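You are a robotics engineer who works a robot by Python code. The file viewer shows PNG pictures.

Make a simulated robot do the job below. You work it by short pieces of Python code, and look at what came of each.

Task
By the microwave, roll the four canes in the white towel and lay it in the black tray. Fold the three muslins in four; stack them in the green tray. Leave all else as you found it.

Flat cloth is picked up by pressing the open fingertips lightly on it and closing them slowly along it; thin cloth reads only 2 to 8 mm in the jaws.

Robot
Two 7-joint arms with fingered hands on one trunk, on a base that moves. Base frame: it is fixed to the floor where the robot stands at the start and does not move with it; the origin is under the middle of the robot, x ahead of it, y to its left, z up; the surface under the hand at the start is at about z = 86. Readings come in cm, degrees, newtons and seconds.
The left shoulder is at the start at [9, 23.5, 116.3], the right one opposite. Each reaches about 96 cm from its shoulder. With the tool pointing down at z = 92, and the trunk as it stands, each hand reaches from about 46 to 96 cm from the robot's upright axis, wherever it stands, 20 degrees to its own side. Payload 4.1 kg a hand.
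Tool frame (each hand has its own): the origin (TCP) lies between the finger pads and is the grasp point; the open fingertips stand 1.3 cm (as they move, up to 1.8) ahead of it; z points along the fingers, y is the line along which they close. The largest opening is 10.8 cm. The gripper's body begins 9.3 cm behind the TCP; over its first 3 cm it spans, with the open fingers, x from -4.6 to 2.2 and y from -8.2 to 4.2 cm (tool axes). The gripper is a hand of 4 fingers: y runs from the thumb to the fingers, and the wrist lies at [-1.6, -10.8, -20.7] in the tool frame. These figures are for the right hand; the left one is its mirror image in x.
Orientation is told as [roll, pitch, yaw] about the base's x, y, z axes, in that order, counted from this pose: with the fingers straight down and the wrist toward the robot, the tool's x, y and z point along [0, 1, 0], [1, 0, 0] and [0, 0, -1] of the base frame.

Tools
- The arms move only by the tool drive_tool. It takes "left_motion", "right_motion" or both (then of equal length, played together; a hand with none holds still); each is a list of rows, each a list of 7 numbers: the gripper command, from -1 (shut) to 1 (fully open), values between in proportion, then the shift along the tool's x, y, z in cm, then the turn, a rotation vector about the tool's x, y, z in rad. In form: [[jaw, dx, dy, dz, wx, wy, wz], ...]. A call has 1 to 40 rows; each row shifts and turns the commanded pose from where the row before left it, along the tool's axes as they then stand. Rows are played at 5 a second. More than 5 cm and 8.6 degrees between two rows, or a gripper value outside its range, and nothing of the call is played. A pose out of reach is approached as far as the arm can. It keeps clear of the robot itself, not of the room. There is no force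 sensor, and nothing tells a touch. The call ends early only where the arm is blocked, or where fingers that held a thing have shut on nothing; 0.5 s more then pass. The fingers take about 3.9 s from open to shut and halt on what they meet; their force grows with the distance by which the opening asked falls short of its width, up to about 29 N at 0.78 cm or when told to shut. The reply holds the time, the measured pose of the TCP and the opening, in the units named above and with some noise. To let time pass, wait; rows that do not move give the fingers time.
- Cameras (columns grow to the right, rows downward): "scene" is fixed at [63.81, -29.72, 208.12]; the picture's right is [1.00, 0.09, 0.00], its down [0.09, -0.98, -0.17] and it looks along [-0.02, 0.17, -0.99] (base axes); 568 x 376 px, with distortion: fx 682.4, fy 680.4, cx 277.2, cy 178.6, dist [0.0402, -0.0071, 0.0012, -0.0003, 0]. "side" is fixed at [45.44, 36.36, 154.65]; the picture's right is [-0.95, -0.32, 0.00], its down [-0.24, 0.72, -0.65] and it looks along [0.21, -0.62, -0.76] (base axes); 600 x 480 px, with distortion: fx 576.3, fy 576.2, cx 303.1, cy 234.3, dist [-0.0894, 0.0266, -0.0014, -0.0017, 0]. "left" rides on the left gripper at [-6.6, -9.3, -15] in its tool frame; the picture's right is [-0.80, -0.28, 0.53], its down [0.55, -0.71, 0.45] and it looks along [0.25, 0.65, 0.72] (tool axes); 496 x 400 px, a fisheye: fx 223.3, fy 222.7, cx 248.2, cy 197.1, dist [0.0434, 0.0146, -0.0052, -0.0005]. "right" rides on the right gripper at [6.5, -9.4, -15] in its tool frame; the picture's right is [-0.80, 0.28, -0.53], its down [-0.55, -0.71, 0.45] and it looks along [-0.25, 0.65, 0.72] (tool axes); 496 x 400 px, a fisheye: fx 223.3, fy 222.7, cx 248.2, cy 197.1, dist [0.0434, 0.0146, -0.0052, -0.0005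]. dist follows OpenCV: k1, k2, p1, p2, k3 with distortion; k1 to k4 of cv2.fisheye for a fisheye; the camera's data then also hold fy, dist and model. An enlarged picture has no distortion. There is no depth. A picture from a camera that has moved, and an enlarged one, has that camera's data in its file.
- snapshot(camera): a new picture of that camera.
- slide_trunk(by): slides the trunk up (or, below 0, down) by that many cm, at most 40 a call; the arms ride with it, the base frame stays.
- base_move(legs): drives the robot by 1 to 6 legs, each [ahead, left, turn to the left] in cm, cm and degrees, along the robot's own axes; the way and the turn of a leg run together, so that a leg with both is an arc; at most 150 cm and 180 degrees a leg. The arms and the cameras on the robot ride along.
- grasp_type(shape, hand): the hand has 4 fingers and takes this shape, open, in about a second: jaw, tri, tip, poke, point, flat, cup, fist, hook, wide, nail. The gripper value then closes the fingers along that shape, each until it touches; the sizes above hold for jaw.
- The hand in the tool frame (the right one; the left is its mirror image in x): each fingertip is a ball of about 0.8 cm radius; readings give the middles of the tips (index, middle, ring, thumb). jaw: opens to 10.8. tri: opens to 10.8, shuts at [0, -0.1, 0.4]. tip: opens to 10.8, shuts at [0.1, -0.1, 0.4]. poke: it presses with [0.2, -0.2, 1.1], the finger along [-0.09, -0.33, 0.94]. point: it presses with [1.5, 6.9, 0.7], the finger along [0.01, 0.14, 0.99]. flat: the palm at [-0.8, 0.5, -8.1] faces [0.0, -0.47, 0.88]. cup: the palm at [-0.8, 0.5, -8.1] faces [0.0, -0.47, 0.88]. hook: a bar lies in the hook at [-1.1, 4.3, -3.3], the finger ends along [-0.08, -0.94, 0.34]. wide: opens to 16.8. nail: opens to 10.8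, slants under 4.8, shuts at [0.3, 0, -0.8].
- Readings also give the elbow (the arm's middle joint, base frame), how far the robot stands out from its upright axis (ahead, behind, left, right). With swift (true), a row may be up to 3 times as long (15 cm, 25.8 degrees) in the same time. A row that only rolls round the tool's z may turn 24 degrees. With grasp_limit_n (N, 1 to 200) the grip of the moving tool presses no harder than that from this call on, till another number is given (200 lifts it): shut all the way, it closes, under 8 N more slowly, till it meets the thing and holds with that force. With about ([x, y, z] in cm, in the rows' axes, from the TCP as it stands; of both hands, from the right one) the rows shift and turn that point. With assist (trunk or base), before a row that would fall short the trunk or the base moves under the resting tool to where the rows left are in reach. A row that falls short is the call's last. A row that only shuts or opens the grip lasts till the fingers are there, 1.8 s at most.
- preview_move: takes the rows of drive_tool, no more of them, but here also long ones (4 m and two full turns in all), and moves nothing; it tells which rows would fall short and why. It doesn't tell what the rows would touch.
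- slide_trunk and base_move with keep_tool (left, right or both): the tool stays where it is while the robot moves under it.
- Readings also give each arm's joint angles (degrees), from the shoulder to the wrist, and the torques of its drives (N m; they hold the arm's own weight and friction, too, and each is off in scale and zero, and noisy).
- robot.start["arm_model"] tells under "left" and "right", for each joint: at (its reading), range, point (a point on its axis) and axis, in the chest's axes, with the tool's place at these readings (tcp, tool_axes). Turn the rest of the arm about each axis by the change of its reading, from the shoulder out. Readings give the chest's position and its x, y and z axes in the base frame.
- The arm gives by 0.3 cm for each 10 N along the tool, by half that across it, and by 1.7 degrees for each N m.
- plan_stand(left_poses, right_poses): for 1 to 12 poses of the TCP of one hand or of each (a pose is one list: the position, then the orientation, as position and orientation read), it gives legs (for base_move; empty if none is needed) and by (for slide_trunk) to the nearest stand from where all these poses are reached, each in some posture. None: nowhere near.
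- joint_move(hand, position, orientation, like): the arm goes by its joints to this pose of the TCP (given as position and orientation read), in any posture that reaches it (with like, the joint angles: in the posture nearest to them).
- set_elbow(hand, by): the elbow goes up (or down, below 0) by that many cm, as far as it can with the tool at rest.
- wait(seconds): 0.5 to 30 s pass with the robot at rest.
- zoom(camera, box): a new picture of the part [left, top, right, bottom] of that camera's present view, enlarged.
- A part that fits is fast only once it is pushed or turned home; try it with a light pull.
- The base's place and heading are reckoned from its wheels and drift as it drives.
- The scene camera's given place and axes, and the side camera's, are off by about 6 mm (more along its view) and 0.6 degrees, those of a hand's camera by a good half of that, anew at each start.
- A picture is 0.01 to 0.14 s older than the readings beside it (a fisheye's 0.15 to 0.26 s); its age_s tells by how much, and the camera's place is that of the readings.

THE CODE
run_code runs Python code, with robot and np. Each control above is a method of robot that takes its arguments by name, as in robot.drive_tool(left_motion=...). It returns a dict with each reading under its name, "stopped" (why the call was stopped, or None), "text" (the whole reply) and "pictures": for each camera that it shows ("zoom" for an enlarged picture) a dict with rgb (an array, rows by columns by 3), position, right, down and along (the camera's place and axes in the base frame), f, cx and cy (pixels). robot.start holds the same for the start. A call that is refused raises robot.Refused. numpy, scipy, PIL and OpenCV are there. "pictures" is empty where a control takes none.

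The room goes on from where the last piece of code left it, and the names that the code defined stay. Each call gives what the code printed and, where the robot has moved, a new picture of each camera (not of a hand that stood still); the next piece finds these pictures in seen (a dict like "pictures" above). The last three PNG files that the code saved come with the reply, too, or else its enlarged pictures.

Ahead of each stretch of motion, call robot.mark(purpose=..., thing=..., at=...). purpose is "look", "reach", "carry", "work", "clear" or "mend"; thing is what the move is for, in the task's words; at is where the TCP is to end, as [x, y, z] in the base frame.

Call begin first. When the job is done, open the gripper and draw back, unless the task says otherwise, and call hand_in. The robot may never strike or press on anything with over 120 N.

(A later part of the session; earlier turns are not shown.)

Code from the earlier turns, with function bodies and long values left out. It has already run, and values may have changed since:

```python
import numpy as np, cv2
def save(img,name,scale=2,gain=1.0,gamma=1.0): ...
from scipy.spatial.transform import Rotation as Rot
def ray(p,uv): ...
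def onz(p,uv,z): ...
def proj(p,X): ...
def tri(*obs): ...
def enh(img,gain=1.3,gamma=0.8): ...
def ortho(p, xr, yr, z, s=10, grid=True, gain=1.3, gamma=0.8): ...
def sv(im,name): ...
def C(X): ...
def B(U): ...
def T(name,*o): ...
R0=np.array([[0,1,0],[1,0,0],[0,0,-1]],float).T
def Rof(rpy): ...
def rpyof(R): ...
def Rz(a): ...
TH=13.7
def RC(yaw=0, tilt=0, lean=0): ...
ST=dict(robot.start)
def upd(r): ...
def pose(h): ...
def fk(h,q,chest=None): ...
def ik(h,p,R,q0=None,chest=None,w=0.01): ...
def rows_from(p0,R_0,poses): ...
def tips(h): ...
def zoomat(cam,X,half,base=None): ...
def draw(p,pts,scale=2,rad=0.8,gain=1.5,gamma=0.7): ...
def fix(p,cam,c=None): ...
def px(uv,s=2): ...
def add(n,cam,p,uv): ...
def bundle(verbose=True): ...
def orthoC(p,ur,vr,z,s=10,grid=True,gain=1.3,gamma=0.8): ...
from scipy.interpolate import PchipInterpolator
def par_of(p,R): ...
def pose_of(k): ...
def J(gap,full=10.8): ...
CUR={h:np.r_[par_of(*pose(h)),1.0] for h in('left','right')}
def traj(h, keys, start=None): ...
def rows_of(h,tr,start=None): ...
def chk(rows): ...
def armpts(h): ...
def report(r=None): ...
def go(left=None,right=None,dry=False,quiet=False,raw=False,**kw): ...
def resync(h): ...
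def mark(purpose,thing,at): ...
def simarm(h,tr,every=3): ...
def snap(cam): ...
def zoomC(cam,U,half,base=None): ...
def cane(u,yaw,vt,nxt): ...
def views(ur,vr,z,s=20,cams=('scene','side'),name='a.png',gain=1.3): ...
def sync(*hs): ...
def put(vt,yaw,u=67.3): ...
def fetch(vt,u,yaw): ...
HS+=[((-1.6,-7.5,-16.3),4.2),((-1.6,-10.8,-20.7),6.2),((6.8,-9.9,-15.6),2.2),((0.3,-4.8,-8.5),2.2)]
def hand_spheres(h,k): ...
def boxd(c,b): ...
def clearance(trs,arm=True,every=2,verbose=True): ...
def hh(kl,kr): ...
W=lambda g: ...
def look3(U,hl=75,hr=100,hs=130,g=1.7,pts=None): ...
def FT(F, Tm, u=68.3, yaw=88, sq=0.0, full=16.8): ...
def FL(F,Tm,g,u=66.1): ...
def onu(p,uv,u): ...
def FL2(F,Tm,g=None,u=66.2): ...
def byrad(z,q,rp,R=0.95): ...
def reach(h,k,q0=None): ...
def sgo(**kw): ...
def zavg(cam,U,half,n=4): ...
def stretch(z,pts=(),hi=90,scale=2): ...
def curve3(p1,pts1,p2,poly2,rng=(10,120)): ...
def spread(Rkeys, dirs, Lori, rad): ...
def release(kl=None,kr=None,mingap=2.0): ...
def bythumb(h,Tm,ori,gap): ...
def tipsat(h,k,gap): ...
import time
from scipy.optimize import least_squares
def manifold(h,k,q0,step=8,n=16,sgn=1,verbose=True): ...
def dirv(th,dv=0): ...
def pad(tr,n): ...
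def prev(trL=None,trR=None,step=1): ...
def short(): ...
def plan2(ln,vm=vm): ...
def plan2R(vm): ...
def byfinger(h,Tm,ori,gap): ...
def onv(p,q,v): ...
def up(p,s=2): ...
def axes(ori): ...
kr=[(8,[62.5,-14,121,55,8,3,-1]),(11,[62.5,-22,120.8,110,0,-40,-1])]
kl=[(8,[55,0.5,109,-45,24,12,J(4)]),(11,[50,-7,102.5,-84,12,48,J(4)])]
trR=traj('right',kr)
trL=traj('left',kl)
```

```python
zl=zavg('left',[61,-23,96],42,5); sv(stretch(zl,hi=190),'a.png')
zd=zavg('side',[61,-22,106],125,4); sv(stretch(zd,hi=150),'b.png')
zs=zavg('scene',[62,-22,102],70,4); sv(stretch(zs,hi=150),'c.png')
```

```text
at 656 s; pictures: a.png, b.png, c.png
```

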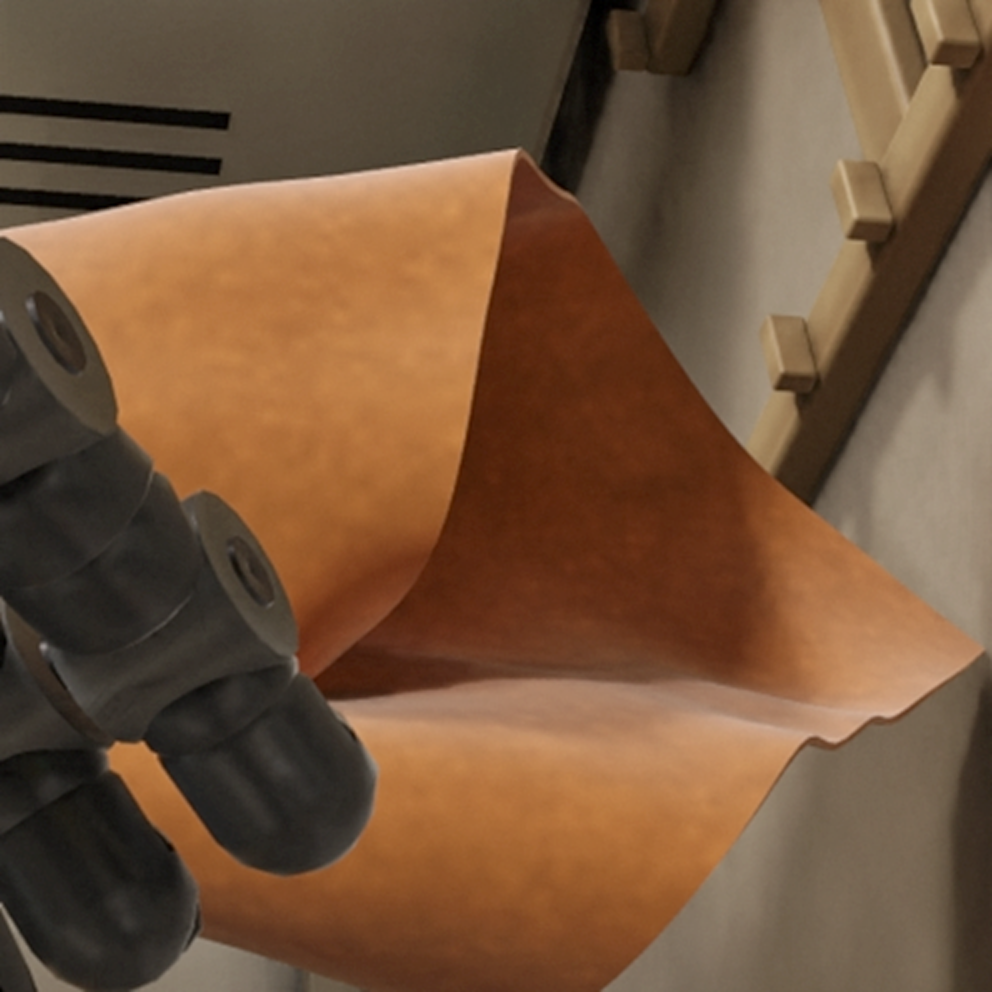

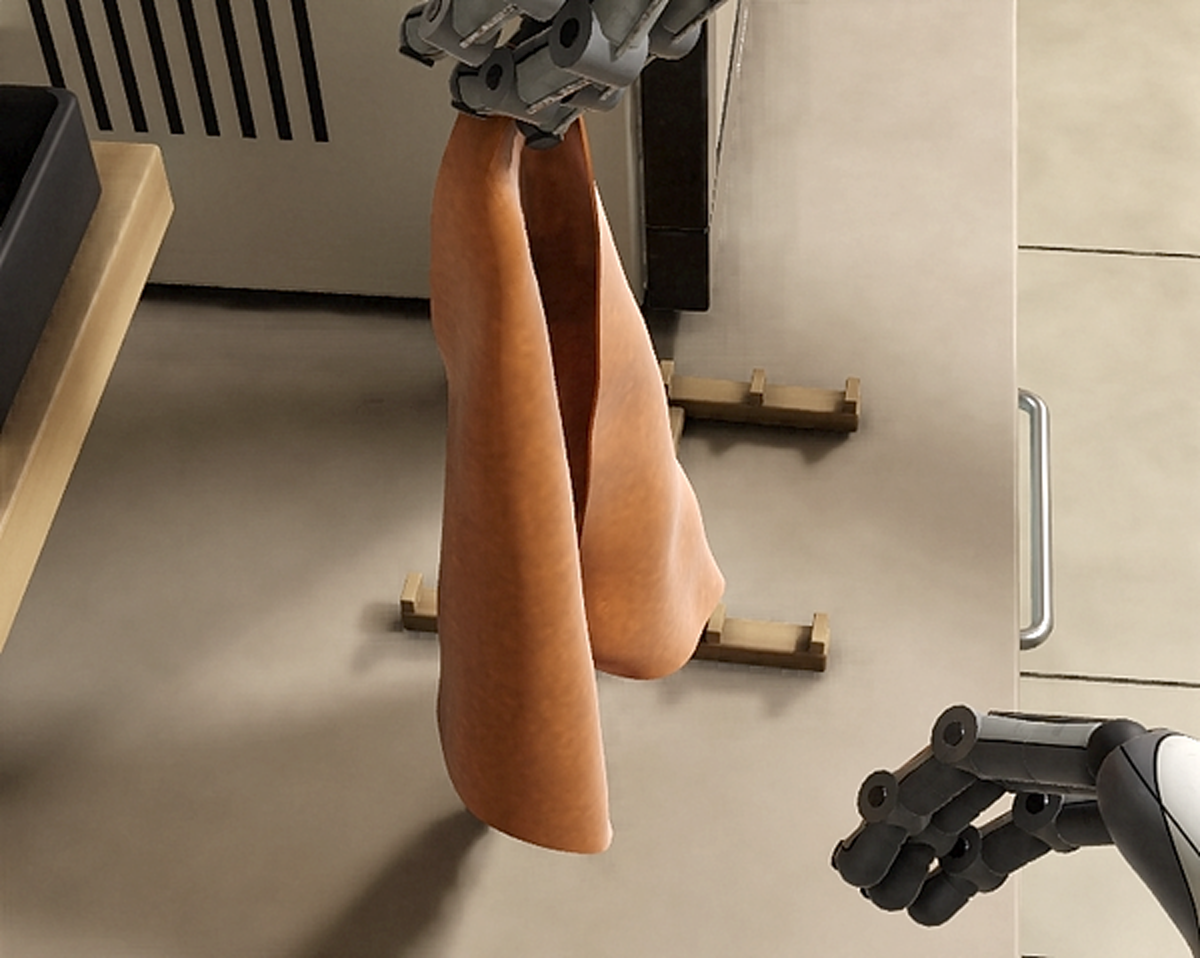

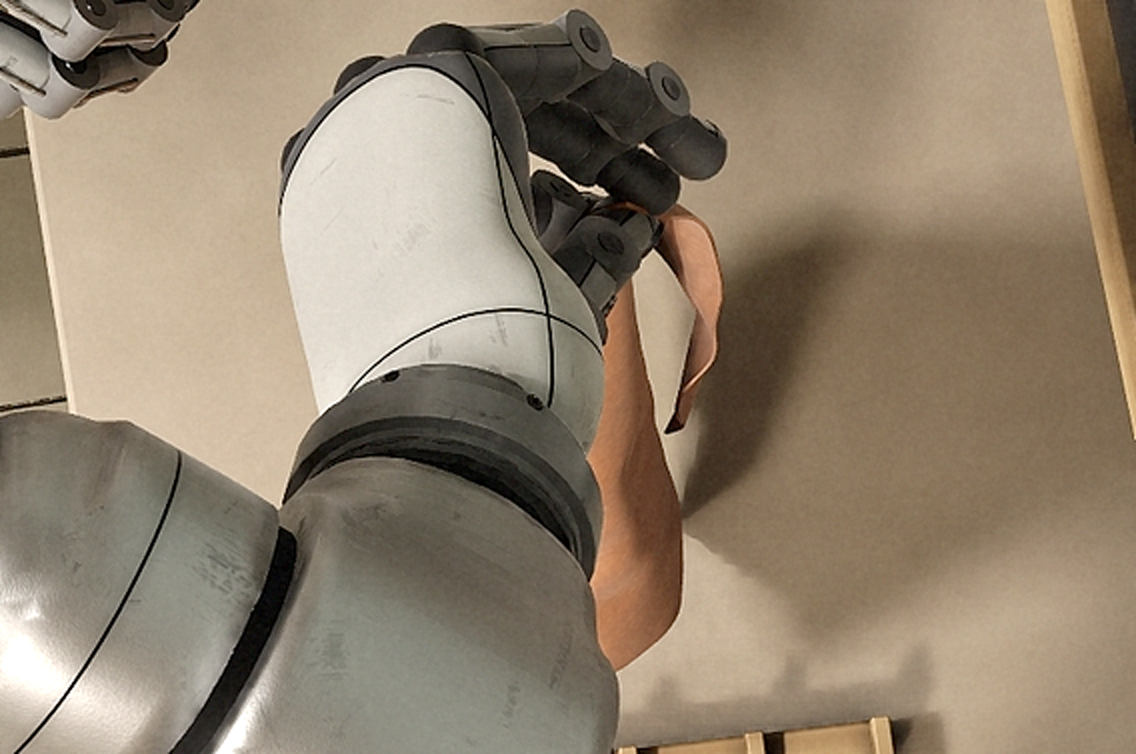

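```python
print('lobe1 lower edge'); c1=curve3(zl,[(520,152),(500,260),(480,370),(455,480),(415,585),(365,635),(315,680)],zd,[(722,580),(722,600),(705,635),(685,665),(650,680),(620,678),(595,668),(570,650)],rng=(20,50))
T('tip',(zl,px((520,152))),(zd,px((723,590))))
print('C on counter?',C(onz(zl,px((988,650))[None],86.2)),C(onz(zl,px((988,650))[None],87.5)))
print('D',[C(onz(zs,px((668,432))[None],z)).round(1) for z in (95,96,97)])
print('B ray'); 
o=C(zl['position']).ravel(); d=C(zl['position']+ray(zl,px((315,680)))[0]).ravel()-o
for u in (58,59,60,61,62,63): X=o+d*(u-o[0])/d[0]; print(X.round(1),np.linalg.norm(X-[62.4,-22.1,120.8]).round(1))
print('hem AB in side cam')
for q in [(582,120),(592,170),(597,200),(599,300),(598,380),(590,470),(582,530)]:
    print(q,[tuple(onv(zd,q,v)) for v in (-23.5,-22.5,-21.5)])
print('lobe2 silhouette')
for q in [(520,180),(535,280),(560,420),(580,540),(600,720),(610,835)]:
    print(q,[tuple(onv(zd,q,v)) for v in (-21,-19,-17)])
print(C(tips('right')).round(1))
```

```text
lobe1 lower edge
(520, 152) [ 57.7 -27.5  95.8] px err 2.6
(500, 260) [ 57.8 -25.2  96.4] px err 0.2
(480, 370) [ 58.2 -23.3  96.8] px err 0.2
(455, 480) [ 58.9 -21.8  97.2] px err 0.1
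(415, 585) [ 60.3 -20.9  97.6] px err 0.1
(365, 635) [ 61.4 -20.8  98.1] px err 0.0
(315, 680) [ 61.4 -20.   98.9] px err 3.0
tip [ 62.34 -12.66  95.76] ctr [ 57.57 -27.06  95.76] [0.23, 0.23]
C on counter? [[ 64.83 -23.89  86.2 ]] [[ 62.71 -22.17  87.5 ]]
D [array([[ 65.2, -22.8,  95. ]]), array([[ 65.1, -23. ,  96. ]]), array([[ 65. , -23.2,  97. ]])]
B ray
[ 58.  -17.6  99.9] 21.8
[ 59.  -18.4  99.6] 21.7
[ 60.  -19.2  99.4] 21.7
[ 61.  -19.9  99.2] 21.8
[ 62.  -20.7  98.9] 21.9
[ 63.  -21.5  98.7] 22.1
hem AB in side cam
(582, 120) [(np.float64(60.7), np.float64(-23.5), np.float64(118.7)), (np.float64(60.6), np.float64(-22.5), np.float64(119.5)), (np.float64(60.4), np.float64(-21.5), np.float64(120.2))]
(592, 170) [(np.float64(61.0), np.float64(-23.5), np.float64(117.2)), (np.float64(60.8), np.float64(-22.5), np.float64(118.0)), (np.float64(60.6), np.float64(-21.5), np.float64(118.7))]
(597, 200) [(np.float64(61.0), np.float64(-23.5), np.float64(116.5)), (np.float64(60.8), np.float64(-22.5), np.float64(117.3)), (np.float64(60.6), np.float64(-21.5), np.float64(118.1))]
(599, 300) [(np.float64(60.6), np.float64(-23.5), np.float64(112.4)), (np.float64(60.5), np.float64(-22.5), np.float64(113.3)), (np.float64(60.3), np.float64(-21.5), np.float64(114.2))]
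(598, 380) [(np.float64(61.0), np.float64(-23.5), np.float64(109.3)), (np.float64(60.8), np.float64(-22.5), np.float64(110.2)), (np.float64(60.6), np.float64(-21.5), np.float64(111.2))]
(590, 470) [(np.float64(61.3), np.float64(-23.5), np.float64(105.2)), (np.float64(61.1), np.float64(-22.5), np.float64(106.2)), (np.float64(61.0), np.float64(-21.5), np.float64(107.3))]
(582, 530) [(np.float64(61.6), np.float64(-23.5), np.float64(102.3)), (np.float64(61.4), np.float64(-22.5), np.float64(103.3)), (np.float64(61.2), np.float64(-21.5), np.float64(104.4))]
lobe2 silhouette
(520, 180) [(np.float64(62.3), np.float64(-21.0), np.float64(118.5)), (np.float64(61.9), np.float64(-19.0), np.float64(120.1)), (np.float64(61.5), np.float64(-17.0), np.float64(121.7))]
(535, 280) [(np.float64(62.1), np.float64(-21.0), np.float64(115.2)), (np.float64(61.7), np.float64(-19.0), np.float64(117.0)), (np.float64(61.3), np.float64(-17.0), np.float64(118.7))]
(560, 420) [(np.float64(61.9), np.float64(-21.0), np.float64(109.7)), (np.float64(61.5), np.float64(-19.0), np.float64(111.7)), (np.float64(61.1), np.float64(-17.0), np.float64(113.7))]
(580, 540) [(np.float64(61.8), np.float64(-21.0), np.float64(104.3)), (np.float64(61.4), np.float64(-19.0), np.float64(106.5)), (np.float64(61.0), np.float64(-17.0), np.float64(108.7))]
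(600, 720) [(np.float64(61.2), np.float64(-21.0), np.float64(95.5)), (np.float64(60.8), np.float64(-19.0), np.float64(98.1)), (np.float64(60.4), np.float64(-17.0), np.float64(100.7))]
(610, 835) [(np.float64(60.9), np.float64(-21.0), np.float64(88.9)), (np.float64(60.6), np.float64(-19.0), np.float64(91.8)), (np.float64(60.2), np.float64(-17.0), np.float64(94.7))]
[[ 61.8 -22.  119.6]
 [ 63.3 -21.5 120.9]
 [ 64.5 -21.3 122.6]
 [ 62.4 -22.4 120.5]]
at 656 s; pictures: none, as the robot has not moved
```

```python
print(HS)
from scipy.spatial.transform import Slerp, RotationSpline
def eul(R):
    a=Rot.from_matrix((Rz(TH)@R0).T@R).as_euler('ZXY',degrees=True); return [-a[0],-a[1],a[2]]
def trajS(h,keys,start=None):
    tr=traj(h,keys,start); K=[np.array(CUR[h] if start is None else start,float)]+[np.array(k,float) for _,k in keys]
    t=np.r_[0,np.cumsum([n for n,_ in keys])].astype(float); Rs=Rot.from_matrix([RC(*k[3:6]) for k in K])
    ang=np.r_[0,np.cumsum([(Rs[i].inv()*Rs[i+1]).magnitude()+1e-6 for i in range(len(K)-1)])]
    s=PchipInterpolator(np.r_[-0.6,t,t[-1]+0.6],np.r_[0,ang,ang[-1]])(np.arange(1,t[-1]+1))
    for i,R in enumerate(Slerp(ang,Rs)(np.clip(s,0,ang[-1])).as_matrix()): tr[i,3:6]=eul(R)
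    tr[-1,3:6]=K[-1][3:6]; return tr
print(eul(RC(-84,12,48)))
for ori in [(0,125,-40),(0,130,-30),(10,125,-40)]:
    print(axes(ori).round(2))
    tl=trajS('left',[(16,[42,-17,101.5]+list(ori)+[J(4)]),(4,[46.5,-21.5,108.5]+list(ori)+[J(4)])])
    trr=traj('right',[(12,[50,-21,131,130,0,-40,-1])]); trr=pad(trr,len(tl))
    print(chk(rows_of('left',tl))); prev(tl,trr); simarm('left',tl,4); clearance({'left':tl,'right':trr})
simarm('right',trr,6)
```

```text
[((-3.0, 2.8, -8.9), 1.5), ((-3.0, 0.3, -10.8), 2.2), ((-3.0, -2.3, -12.6), 2.3), ((-3.0, -4.6, -14.2), 2.4), ((0.4, 2.8, -8.9), 1.5), ((0.4, 0.3, -10.8), 2.2), ((0.4, -2.3, -12.6), 2.3), ((0.4, -4.6, -14.2), 2.4), ((-1.6, -7.5, -16.3), 4.2), ((-1.6, -10.8, -20.7), 6.2), ((6.8, -9.9, -15.6), 2.2), ((0.3, -4.8, -8.5), 2.2)]
[np.float64(-84.00000000000001), np.float64(11.999999999999991), np.float64(48.000000000000014)]
[[ 0.53  0.77  0.37]
 [-0.57  0.    0.82]
 [ 0.63 -0.64  0.44]]
(np.float64(3.23), np.float64(8.08))
['every row is in reach']
0 [ 50.  -7. 102. -84.  13.  48.] e 0.0 wrist [ 34.   5. 115.] elbow [ 38.  38. 108.] [ 59.  55. -66. 139.  12. -67.  24.]
4 [ 48.  -8. 102. -93.  30.  56.] e 0.0 wrist [ 33.   8. 108.] elbow [33. 40. 98.] [ 41.  51. -59. 137. -13. -49.  27.]
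8 [  45.  -11.  102. -121.   52.   82.] e 0.0 wrist [33.  8. 96.] elbow [15. 31. 80.] [ 10.  22. -35. 124. -24.  -3.   7.]
12 [  43.  -14.  102. -167.   57.  127.] e 0.0 wrist [35.  2. 86.] elbow [10. 22. 77.] [  5.   5. -32. 106. -14.  36.  -9.]
16 [  43.  -18.  103. -180.   55.  140.] e 0.0 wrist [37. -4. 85.] elbow [11. 17. 78.] [ 10.  -1. -33.  98. -12.  45. -12.]
19 [ 46. -22. 108.   0. 125. -40.] e 0.0 wrist [41. -7. 91.] elbow [16. 13. 80.] [ 19.  -4. -30.  96. -11.  38. -11.]
close: {('left', 'counter'): (1.2, 18, 9)} hands (20.4, 0, (np.int64(0), np.int64(4)))
[[ 0.38  0.87  0.32]
 [-0.64  0.    0.77]
 [ 0.66 -0.5   0.56]]
(np.float64(3.23), np.float64(8.57))
['every row is in reach']
0 [ 50.  -7. 102. -84.  13.  48.] e 0.0 wrist [ 34.   5. 115.] elbow [ 38.  38. 108.] [ 59.  55. -66. 139.  12. -67.  24.]
4 [ 48.  -8. 102. -93.  30.  59.] e 0.0 wrist [ 32.   8. 107.] elbow [33. 40. 97.] [ 40.  50. -59. 136. -18. -50.  27.]
8 [  45.  -11.  102. -123.   52.   91.] e 0.0 wrist [32.  7. 94.] elbow [34. 39. 99.] [ 45.  51. -75. 116. -88. -51.  94.]
12 [  43.  -14.  102. -168.   54.  138.] e 0.0 wrist [35. -1. 84.] elbow [36. 31. 95.] [  48.   37.  -79.   95. -114.  -76.  115.]
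16 [  43.  -18.  103. -180.   50.  150.] e 0.0 wrist [37. -6. 83.] elbow [36. 25. 94.] [  50.   28.  -78.   85. -118.  -82.  119.]
19 [ 46. -22. 108.   0. 130. -30.] e 0.0 wrist [ 40. -10.  89.] elbow [38. 22. 97.] [  56.   27.  -74.   82. -113.  -78.  121.]
close: {('left', 'counter'): (0.4, 19, 9)} hands (20.4, 0, (np.int64(0), np.int64(4)))
[[ 0.39  0.85  0.37]
 [-0.56 -0.1   0.82]
 [ 0.73 -0.52  0.44]]
(np.float64(3.23), np.float64(7.83))
['every row is in reach']
0 [ 50.  -7. 102. -84.  13.  48.] e 0.0 wrist [ 34.   5. 115.] elbow [ 38.  38. 108.] [ 59.  55. -66. 139.  12. -67.  24.]
4 [ 48.  -8. 102. -92.  29.  57.] e 0.0 wrist [ 32.   8. 108.] elbow [33. 40. 98.] [ 42.  50. -61. 137. -15. -53.  27.]
8 [  45.  -11.  102. -116.   51.   84.] e 0.0 wrist [31.  7. 96.] elbow [33. 40. 97.] [ 41.  50. -70. 119. -81. -45.  86.]
12 [  43.  -14.  102. -157.   57.  127.] e 0.0 wrist [33.  0. 86.] elbow [35. 33. 94.] [  44.   39.  -76.  101. -110.  -68.  110.]
16 [  43.  -18.  103. -170.   55.  140.] e 0.0 wrist [34. -5. 85.] elbow [35. 27. 93.] [  47.   31.  -75.   92. -114.  -73.  114.]
19 [ 46. -22. 108.  10. 125. -40.] e 0.0 wrist [38. -8. 91.] elbow [38. 25. 96.] [  53.   29.  -72.   90. -109.  -68.  115.]
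close: {('left', 'counter'): (3.3, 19, 9)} hands (20.4, 0, (np.int64(0), np.int64(4)))
0 [ 62. -22. 121. 110.   0. -40.] e 0.0 wrist [ 55. -36. 138.] elbow [ 27. -44. 119.] [ 83.  37. -28.  74. 103. -86. -80.]
6 [ 55. -21. 127. 122.   0. -40.] e 0.0 wrist [ 50. -37. 144.] elbow [ 26. -46. 122.] [ 86.  40. -23.  79. 114. -95. -80.]
12 [ 50. -21. 131. 130.   0. -40.] e 0.0 wrist [ 48. -37. 148.] elbow [ 25. -46. 124.] [  89.   42.  -20.   80.  121. -100.  -80.]
18 [ 50. -21. 131. 130.   0. -40.] e 0.0 wrist [ 48. -37. 148.] elbow [ 25. -46. 124.] [  89.   42.  -20.   80.  121. -100.  -80.]
19 [ 50. -21. 131. 130.   0. -40.] e 0.0 wrist [ 48. -37. 148.] elbow [ 25. -46. 124.] [  89.   42.  -20.   80.  121. -100.  -80.]
at 656 s; pictures: scene, side
```

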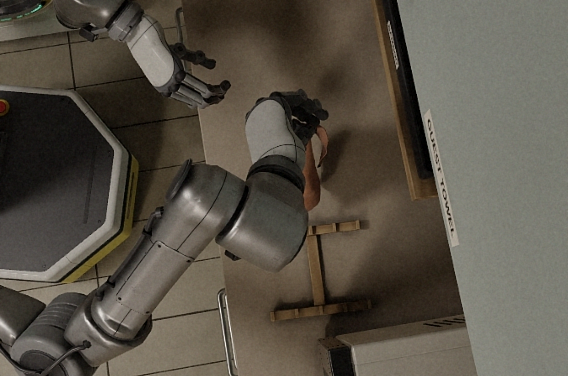

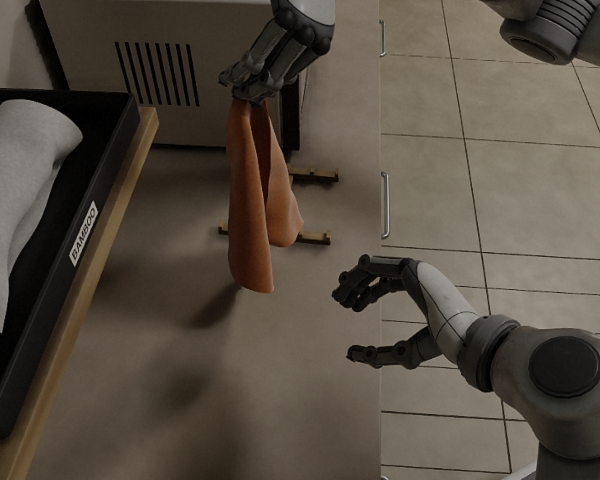

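```python
ori=(10,125,-38)
tl=trajS('left',[(8,[47,-8,105,-105,45,72,J(4)]),(10,[41.5,-16,105.5]+list(ori)+[J(4)])])
trr=pad(traj('right',[(15,[50.5,-21,134,135,0,-40,-1])]),len(tl))
print(chk(rows_of('left',tl)),chk(rows_of('right',trr))); ok=prev(tl,trr); simarm('left',tl,2); clearance({'left':tl,'right':trr})
```

```text
(np.float64(1.36), np.float64(6.6)) (np.float64(1.78), np.float64(2.5))
['every row is in reach']
0 [ 50.  -7. 103. -84.  13.  48.] e 0.0 wrist [ 34.   5. 115.] elbow [ 38.  38. 108.] [ 59.  55. -66. 139.  12. -67.  24.]
2 [ 49.  -7. 103. -87.  20.  52.] e 0.0 wrist [ 33.   7. 113.] elbow [ 36.  40. 105.] [ 53.  55. -63. 139.   1. -61.  25.]
4 [ 48.  -7. 104. -93.  31.  58.] e 0.0 wrist [ 32.   9. 109.] elbow [33. 41. 99.] [ 41.  52. -58. 138. -15. -50.  28.]
6 [  47.   -8.  105. -101.   41.   67.] e 0.0 wrist [ 32.  10. 105.] elbow [28. 40. 92.] [ 29.  45. -49. 133. -31. -36.  32.]
8 [  46.   -8.  105. -110.   48.   78.] e 0.0 wrist [ 32.   9. 101.] elbow [21. 36. 84.] [ 17.  33. -39. 128. -42. -19.  31.]
10 [  45.  -10.  105. -124.   54.   93.] e 0.0 wrist [32.  7. 97.] elbow [12. 27. 78.] [  7.  13. -30. 122. -45.   2.  20.]
12 [  44.  -12.  105. -143.   57.  113.] e 0.0 wrist [32.  4. 93.] elbow [ 6. 18. 77.] [  2.  -2. -26. 115. -40.  21.   7.]
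14 [  42.  -14.  105. -159.   57.  131.] e 0.0 wrist [32. -0. 90.] elbow [ 4. 13. 78.] [  0. -10. -25. 108. -35.  35.  -2.]
16 [  42.  -16.  105. -169.   55.  141.] e 0.0 wrist [33. -3. 88.] elbow [ 4. 11. 78.] [  1. -14. -25. 103. -32.  43.  -6.]
17 [ 42. -16. 106.  10. 125. -38.] e 0.0 wrist [33. -3. 88.] elbow [ 4. 11. 78.] [  1. -14. -25. 102. -32.  44.  -7.]
close: {} hands (20.4, 0, (np.int64(0), np.int64(4)))
at 656 s; pictures: scene, side
```

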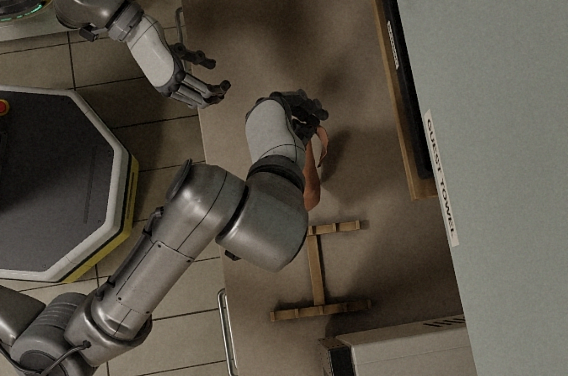

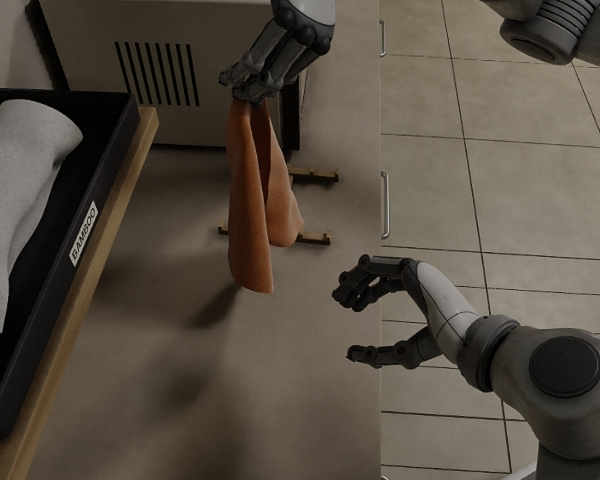

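```python
mark('reach','orange muslin',[41.5,-16,105.5])
sgo(left=tl,right=trr,raw=True); short()
time.sleep(3); time.sleep(3)
zl=zavg('left',[50,-21,112],75,3); sv(stretch(zl,hi=170),'a.png')
zd=zavg('side',[49,-21,114],115,3); sv(stretch(zd,hi=160),'b.png')
```

```text
t 661.5 wall 23.3 stopped None
left [  41.4  -16.   105.4 -169.4   55.1  141.4] err [-8.000e-02 -3.000e-02 -1.200e-01 -1.794e+02 -6.990e+01  1.794e+02] gap 3.94 elbow [29. 30. 87.] q [32.9, 29.4, -56.3, 101.6, -126.5, -56.8, 117.5]
right [ 50.4 -20.9 134.  135.   -0.4 -39.9] err [-0.13  0.13  0.01 -0.   -0.4   0.1 ] gap 0.0 elbow [ 25. -45. 128.] q [95.5, 41.2, -23.2, 70.2, 125.9, -104.1, -85.7]
[]
at 662 s; pictures: scene, right, left, side, a.png, b.png
```

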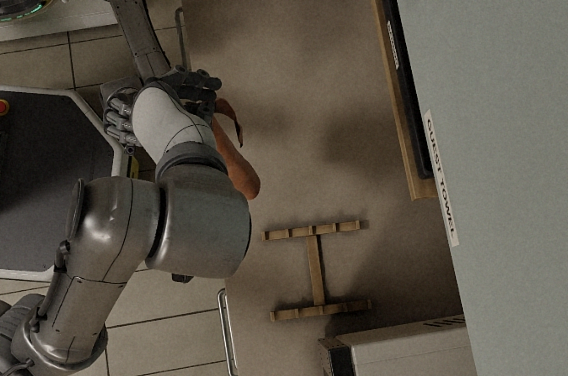

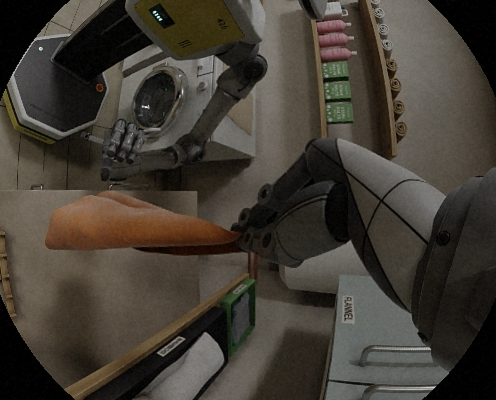

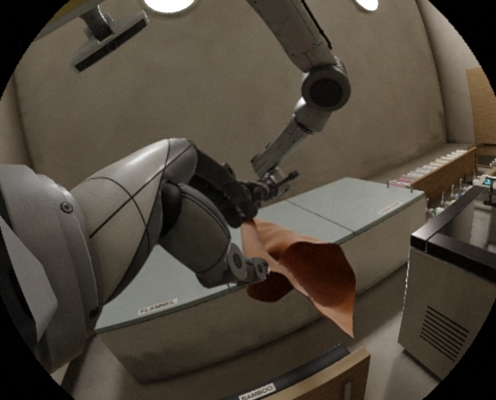

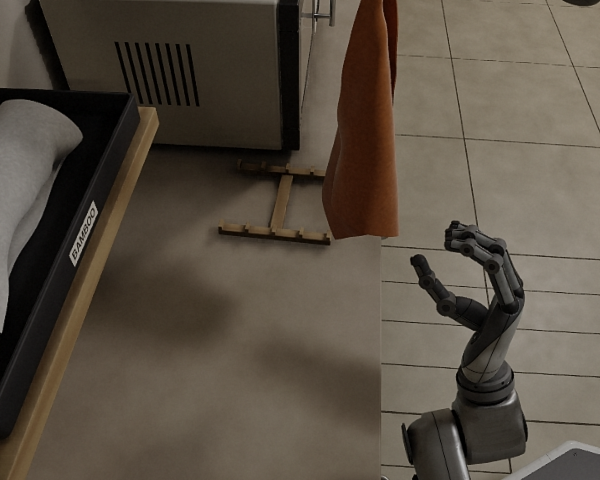

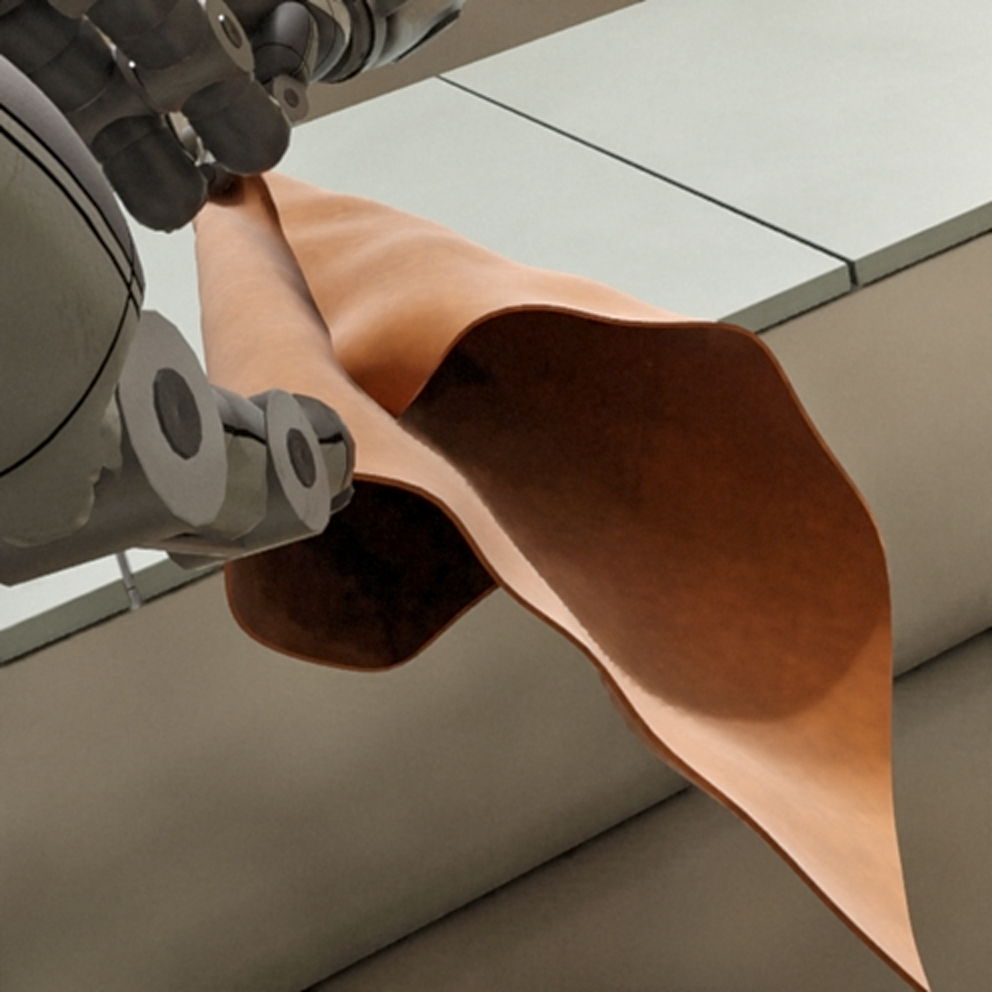

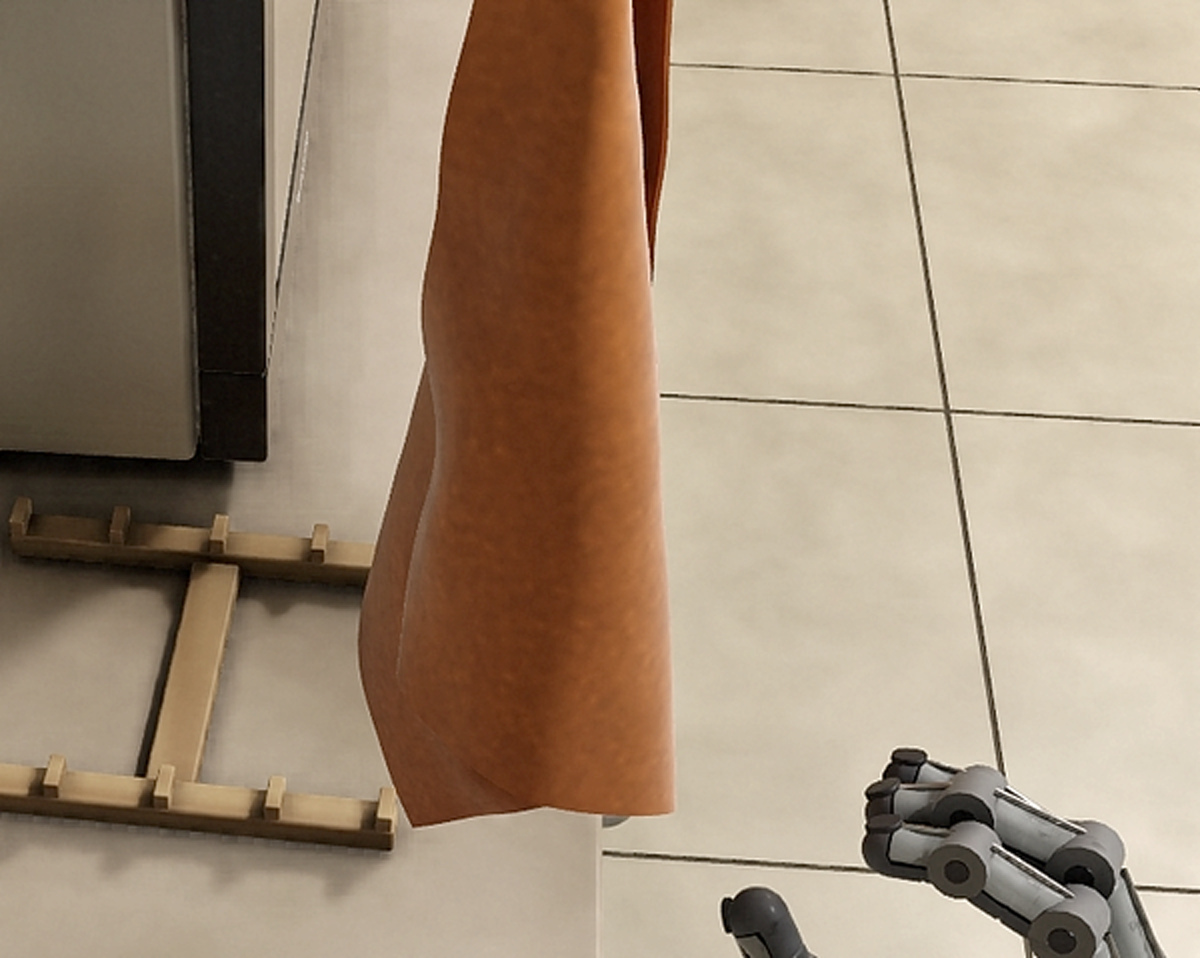

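```python
p0=np.array([62.39,-22.06,120.8]); p1=C(pose('right')[0]).ravel(); Rr=Rot.from_euler('z',25,degrees=True).as_matrix()
c2=(c1-p0)@Rr.T+p1; print(c2.round(1)); print((proj(zl,np.array([B(x) for x in c2]))*2+0.5).round(0))
o=C(zl['position']).ravel(); print('cam',o.round(1))
def atr(q,rr):
    d=C(zl['position']+ray(zl,px(q))[0]).ravel()-o; d/=np.linalg.norm(d); ts=np.arange(15,40,0.02); X=o+ts[:,None]*d
    return X[np.abs(X[:,2]-rr).argmin()]
for q,z in [((400,415),111.3),((440,365),110.9),((470,325),110.6),((520,308),110.3),((570,310),110.1),((640,323),109.6),((740,328),109),((830,455),107.5)]:
    print(q,atr(q,z).round(1))
zr=zavg('right',[49,-24,111],55,3); sv(stretch(zr,[B(x) for x in c2],hi=170),'b.png')
sv(stretch(zl,[B(x) for x in c2],hi=170),'a.png')
```

```text
[[ 48.4 -27.8 109. ]
 [ 47.5 -25.6 109.6]
 [ 47.1 -23.7 110. ]
 [ 47.1 -22.1 110.4]
 [ 48.  -20.7 110.8]
 [ 49.  -20.2 111.3]
 [ 48.6 -19.4 112.2]]
[[761. 309.]
 [657. 300.]
 [570. 308.]
 [496. 329.]
 [444. 379.]
 [422. 413.]
 [374. 398.]]
cam [ 33.  -13.   87.9]
(400, 415) [ 49.1 -19.7 111.3]
(440, 365) [ 47.8 -20.6 110.9]
(470, 325) [ 47.  -21.7 110.6]
(520, 308) [ 47.  -22.5 110.3]
(570, 310) [ 47.2 -23.8 110.1]
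(640, 323) [ 48.  -25.1 109.6]
(740, 328) [ 49.  -27.1 109. ]
(830, 455) [ 51.4 -27.7 107.5]
at 662 s; pictures: b.png, a.png
```

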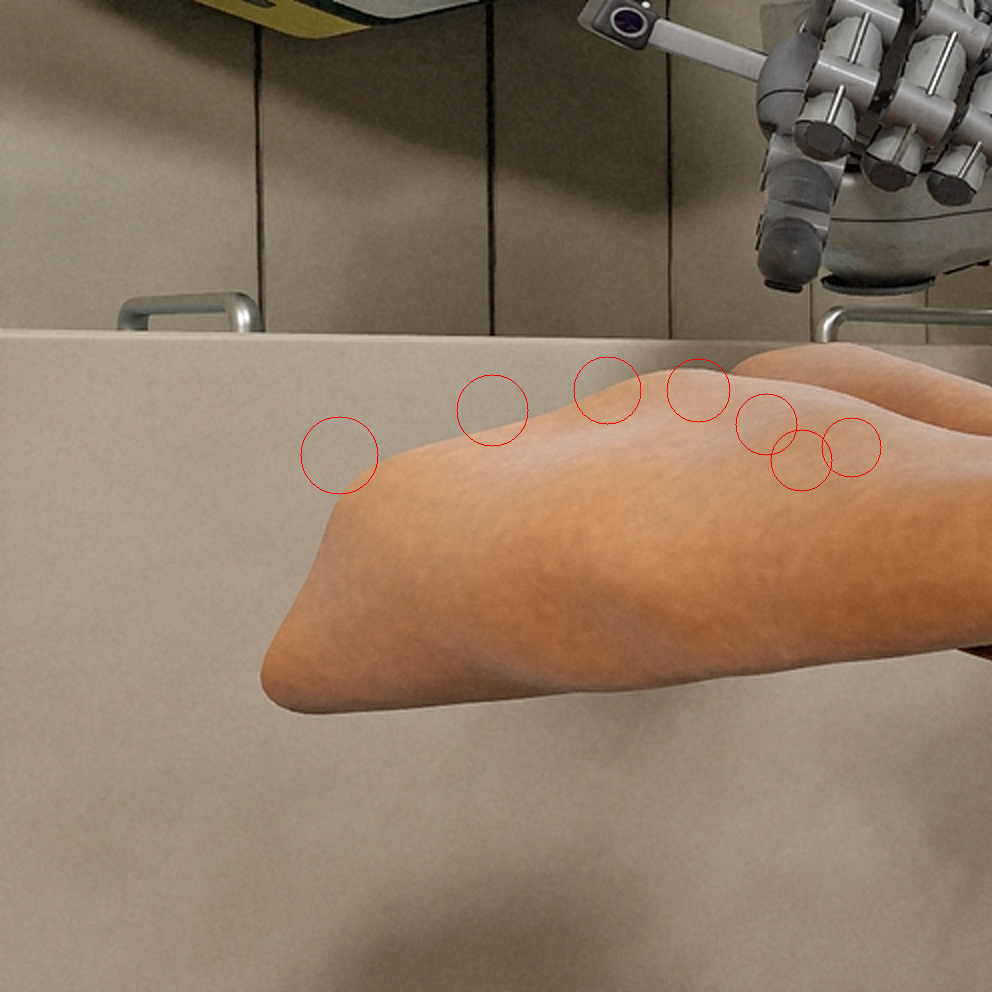

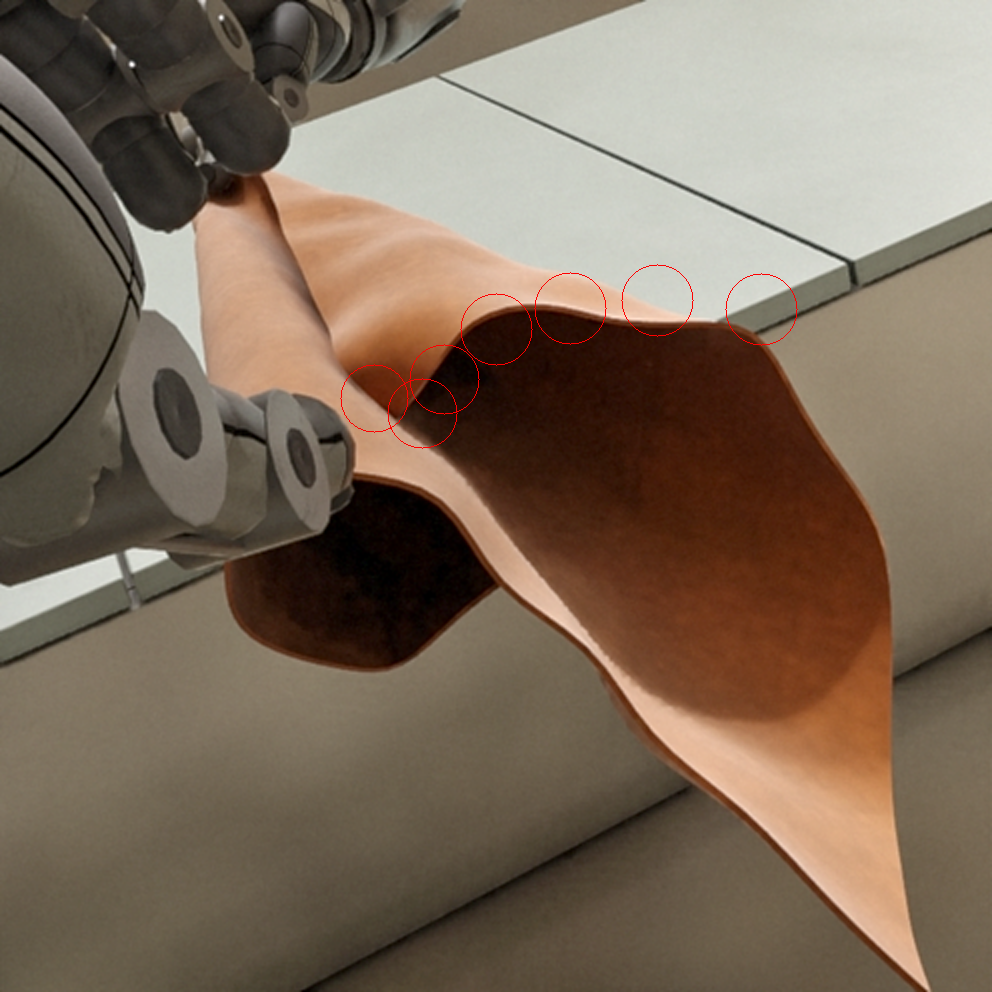

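```python
def rayC(p,q):
    o=C(p['position']).ravel(); d=C(p['position']+ray(p,px(q))[0]).ravel()-o; return o,d/np.linalg.norm(d)
Cold=(np.array([[64.83,-23.89,86.2],[62.71,-22.17,87.5]])-p0)@Rr.T+p1
oo,dd=rayC(zl,(932,993)); e=Cold[1]-Cold[0]; e/=np.linalg.norm(e)
t=np.linalg.lstsq(np.c_[dd,-e],Cold[0]-oo,rcond=None)[0]; Cc=oo+t[0]*dd; print('C',Cc.round(1),(Cold[0]+t[1]*e).round(1),np.linalg.norm(Cc-p1))
pts=[(400,415),(440,365),(470,325),(520,308),(570,310),(640,323),(740,328),(780,365),(830,455),(880,540),(890,620),(892,750),(905,880),(932,993)]
D=np.array([rayC(zl,q)[1] for q in pts])
def res(x):
    L,s0=x[:2]; X=oo+x[2:,None]*D; s=s0+np.r_[0,np.cumsum(np.linalg.norm(np.diff(X,axis=0),axis=1))]
    return np.r_[np.linalg.norm(X-p1,axis=1)-np.hypot(L,s),(X[:7,2]-[111.3,110.9,110.6,110.3,110.1,109.6,109])*0.5,(X[-1,2]-Cc[2])*0.7]
sol=least_squares(res,np.r_[23,2,np.linspace(29,26,len(pts))]); X=oo+sol.x[2:,None]*D
print(sol.x[:2],sol.fun.round(2)); print(X.round(1),np.linalg.norm(np.diff(X,axis=0),axis=1).sum())
```

```text
C [ 53.6 -21.8  99.2] [ 53.7 -21.6  99.2] 34.96561351060608
[22.93363974  2.94791089] [-0.07 -0.02  0.    0.02  0.    0.   -0.01 -0.   -0.    0.19  0.13 -0.15
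 -0.08 -0.04 -0.13 -0.04  0.    0.04  0.    0.   -0.01  0.01]
[[ 48.9 -19.6 111. ]
 [ 47.7 -20.6 110.8]
 [ 47.  -21.7 110.6]
 [ 47.  -22.5 110.4]
 [ 47.2 -23.8 110.1]
 [ 48.  -25.1 109.6]
 [ 48.9 -27.1 109. ]
 [ 49.7 -27.6 108.6]
 [ 51.4 -27.7 107.6]
 [ 53.2 -27.9 106.2]
 [ 53.3 -26.5 104.7]
 [ 53.5 -24.4 102.6]
 [ 53.7 -22.9 100.7]
 [ 53.7 -21.8  99.2]] 23.48089212593919
at 662 s; pictures: none, as the robot has not moved
```

```python
l2=curve3(zl,[(355,473),(420,490),(460,525),(500,585),(580,645),(680,765)],zd,[(545,807),(600,811),(675,812),(672,790),(660,780),(640,790)],rng=(15,40))
l3=curve3(zl,[(226,570),(240,625),(310,662),(390,668),(440,635),(495,590)],zd,[(400,680),(400,790),(412,826),(480,815),(545,807),(600,811),(675,812)],rng=(15,40))
zs=zavg('scene',[51,-20,110],55,3); sv(stretch(zs,hi=160),'a.png')
for q in [(675,812),(672,700),(665,560),(658,390),(652,270)]: print(q,[tuple(float(x) for x in onv(zd,q,v)) for v in (-19,-18,-17)])
```

```text
(355, 473) [ 46.1 -17.1 106.3] px err 0.2
(420, 490) [ 46.7 -18.1 105.9] px err 0.1
(460, 525) [ 46.6 -18.2 104.6] px err 0.4
(500, 585) [ 47.7 -18.5 104.1] px err 0.4
(580, 645) [ 48.7 -19.3 103.2] px err 0.3
(680, 765) [ 49.9 -19.8 101.6] px err 15.9
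(226, 570) [ 48.7 -14.6 108.7] px err 0.3
(240, 625) [ 50.  -14.5 108.7] px err 0.4
(310, 662) [ 50.4 -15.5 107.4] px err 0.3
(390, 668) [ 53.7 -17.5 109.9] px err 0.1
(440, 635) [ 49.1 -17.6 105.2] px err 0.2
(495, 590) [ 47.8 -18.4 104.2] px err 0.4
(675, 812) [(45.4, -19.0, 103.7), (45.6, -18.0, 104.8), (45.8, -17.0, 106.0)]
(672, 700) [(46.5, -19.0, 109.2), (46.6, -18.0, 110.2), (46.8, -17.0, 111.3)]
(665, 560) [(46.8, -19.0, 114.1), (47.0, -18.0, 115.0), (47.1, -17.0, 116.0)]
(658, 390) [(47.7, -19.0, 119.1), (47.8, -18.0, 119.9), (48.0, -17.0, 120.7)]
(652, 270) [(48.5, -19.0, 122.1), (48.6, -18.0, 122.8), (48.7, -17.0, 123.6)]
at 662 s; pictures: a.png
```

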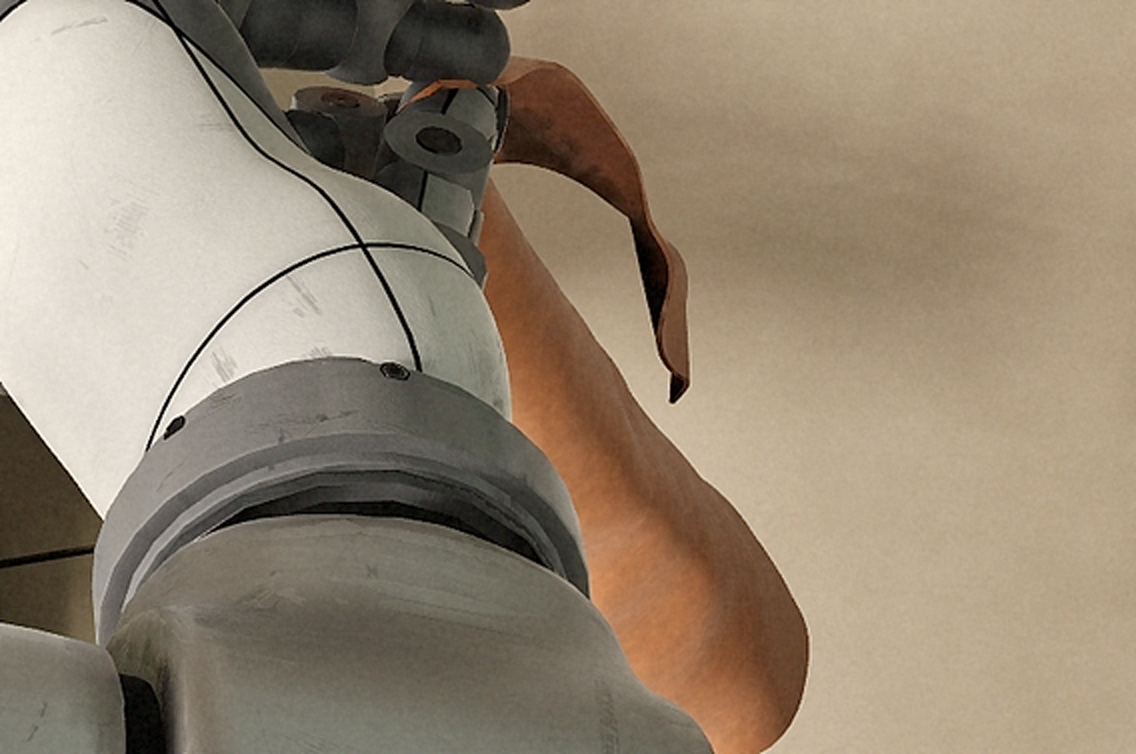

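```python
ori=(0,130,-15); print(axes(ori).round(2))
kl=[(7,bythumb('left',[43.2,-19.8,104.8],ori,6.5)),(4,bythumb('left',[46,-20.8,107.3],ori,4.3)),(4,bythumb('left',[48.3,-21.3,109.3],ori,4))]
tl=trajS('left',kl); print(chk(rows_of('left',tl))); ok=prev(tl); clearance({'left':tl}); simarm('left',tl,4)
k4=bythumb('left',[48.3,-21.2,111.9],ori,0); print(np.round(k4,1))
if ok:
    mark('reach','orange muslin',k4[:3])
    r=upd(robot.grasp_type(shape='tri',hand='left')); print(ST['left_finger_gap'],ST['left_fingertips']); CUR['left'][6]=1
    print(C(tips('left')).round(1))
```

```text
[[ 0.2   0.97  0.17]
 [-0.64  0.    0.77]
 [ 0.74 -0.26  0.62]]
(np.float64(1.27), np.float64(3.61))
['every row is in reach']
close: {('left', 'counter'): (2.8, 14, 9)} hands (26.2, 14, (np.int64(4), np.int64(12)))
0 [  41.  -16.  106. -171.   55.  143.] e 0.0 wrist [33. -4. 88.] elbow [29. 29. 87.] [  33.   28.  -56.  100. -127.  -58.  118.]
4 [  41.  -19.  107. -178.   51.  161.] e 0.0 wrist [ 32. -11.  87.] elbow [28. 22. 85.] [  34.   17.  -55.   91. -133.  -68.  114.]
8 [ 42. -21. 108. 180.  50. 165.] e 0.0 wrist [ 34. -14.  88.] elbow [29. 19. 86.] [  37.   14.  -53.   86. -134.  -70.  114.]
12 [ 45. -21. 111. 180.  50. 165.] e 0.0 wrist [ 37. -14.  90.] elbow [31. 18. 88.] [  41.   14.  -51.   83. -132.  -69.  117.]
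14 [ 46. -21. 111.   0. 130. -15.] e 0.0 wrist [ 38. -14.  90.] elbow [32. 18. 88.] [  42.   14.  -50.   82. -132.  -69.  118.]
[ 47.6 -21.  112.4   0.  130.  -15.   -1. ]
10.58 [[-0.94, 6.09, 0.36], [1.0, 6.0, 0.53], [2.72, -0.72, -5.67], [0.64, -6.09, 0.25]]
[[ 37.9 -17.7 110.2]
 [ 38.8 -16.1 110.9]
 [ 38.6 -10.8 103.2]
 [ 45.3 -15.  100.7]]
at 663 s; pictures: scene, left, side
```

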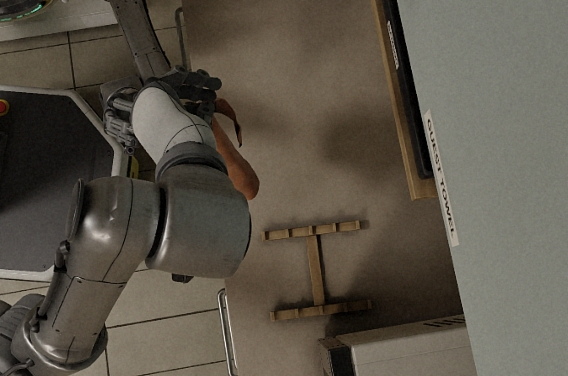

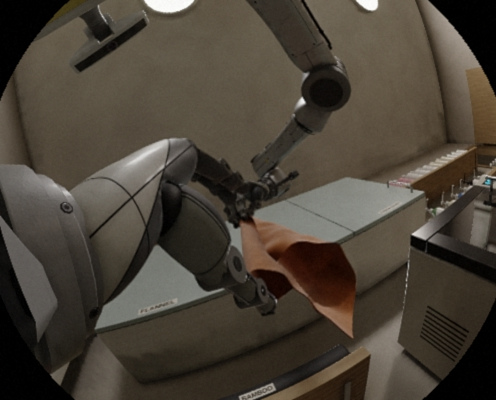

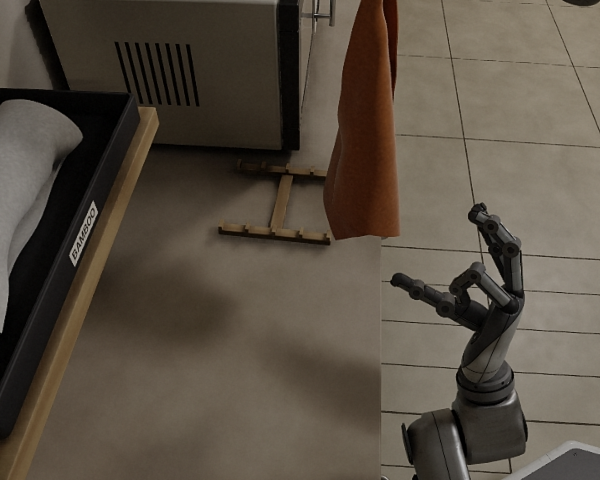

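```python
kl=[(8,bythumb('left',[43.2,-19.8,104.5],ori,6.3)),(5,bythumb('left',[45.6,-20.8,107],ori,4)),(5,bythumb('left',[48.3,-21.3,109.3],ori,4))]
tl=trajS('left',kl)
sgo(left=tl,raw=True); short(); print(C(tips('left')).round(1),ST['left_fingertips'])
zl=zavg('left',[48.5,-21,111],75,3); sv(stretch(zl,hi=170),'a.png')
zr=zavg('right',[47,-22,111],45,3); sv(stretch(zr,hi=170),'b.png')
zd=zavg('side',[47,-21,111],70,3); sv(stretch(zd,hi=160),'c.png')
```

```text
t 667.5 wall 18.6 stopped None
left [  46.1  -21.4  111.2 -179.8   50.2  165.1] err [-8.000e-02 -2.000e-02 -1.100e-01 -1.798e+02 -7.980e+01  1.801e+02] gap 5.28 elbow [31. 18. 88.] q [41.2, 13.6, -49.8, 82.5, -131.9, -68.3, 117.2]
right [ 50.4 -21.  134.  135.   -0.4 -39.9] err [-0.14  0.04 -0.03 -0.   -0.4   0.1 ] gap 0.0 elbow [ 25. -45. 128.] q [95.3, 41.2, -23.2, 70.3, 125.8, -104.1, -85.9]
[]
[[ 43.1 -22.4 115. ]
 [ 44.8 -20.6 113.6]
 [ 42.7 -17.2 107.3]
 [ 48.2 -21.2 109.3]] [[-0.9, 4.91, 0.41], [0.96, 2.69, 0.34], [2.76, -0.73, -5.99], [0.29, -2.81, 0.35]]
at 669 s; pictures: scene, left, side, a.png, b.png, c.png
```

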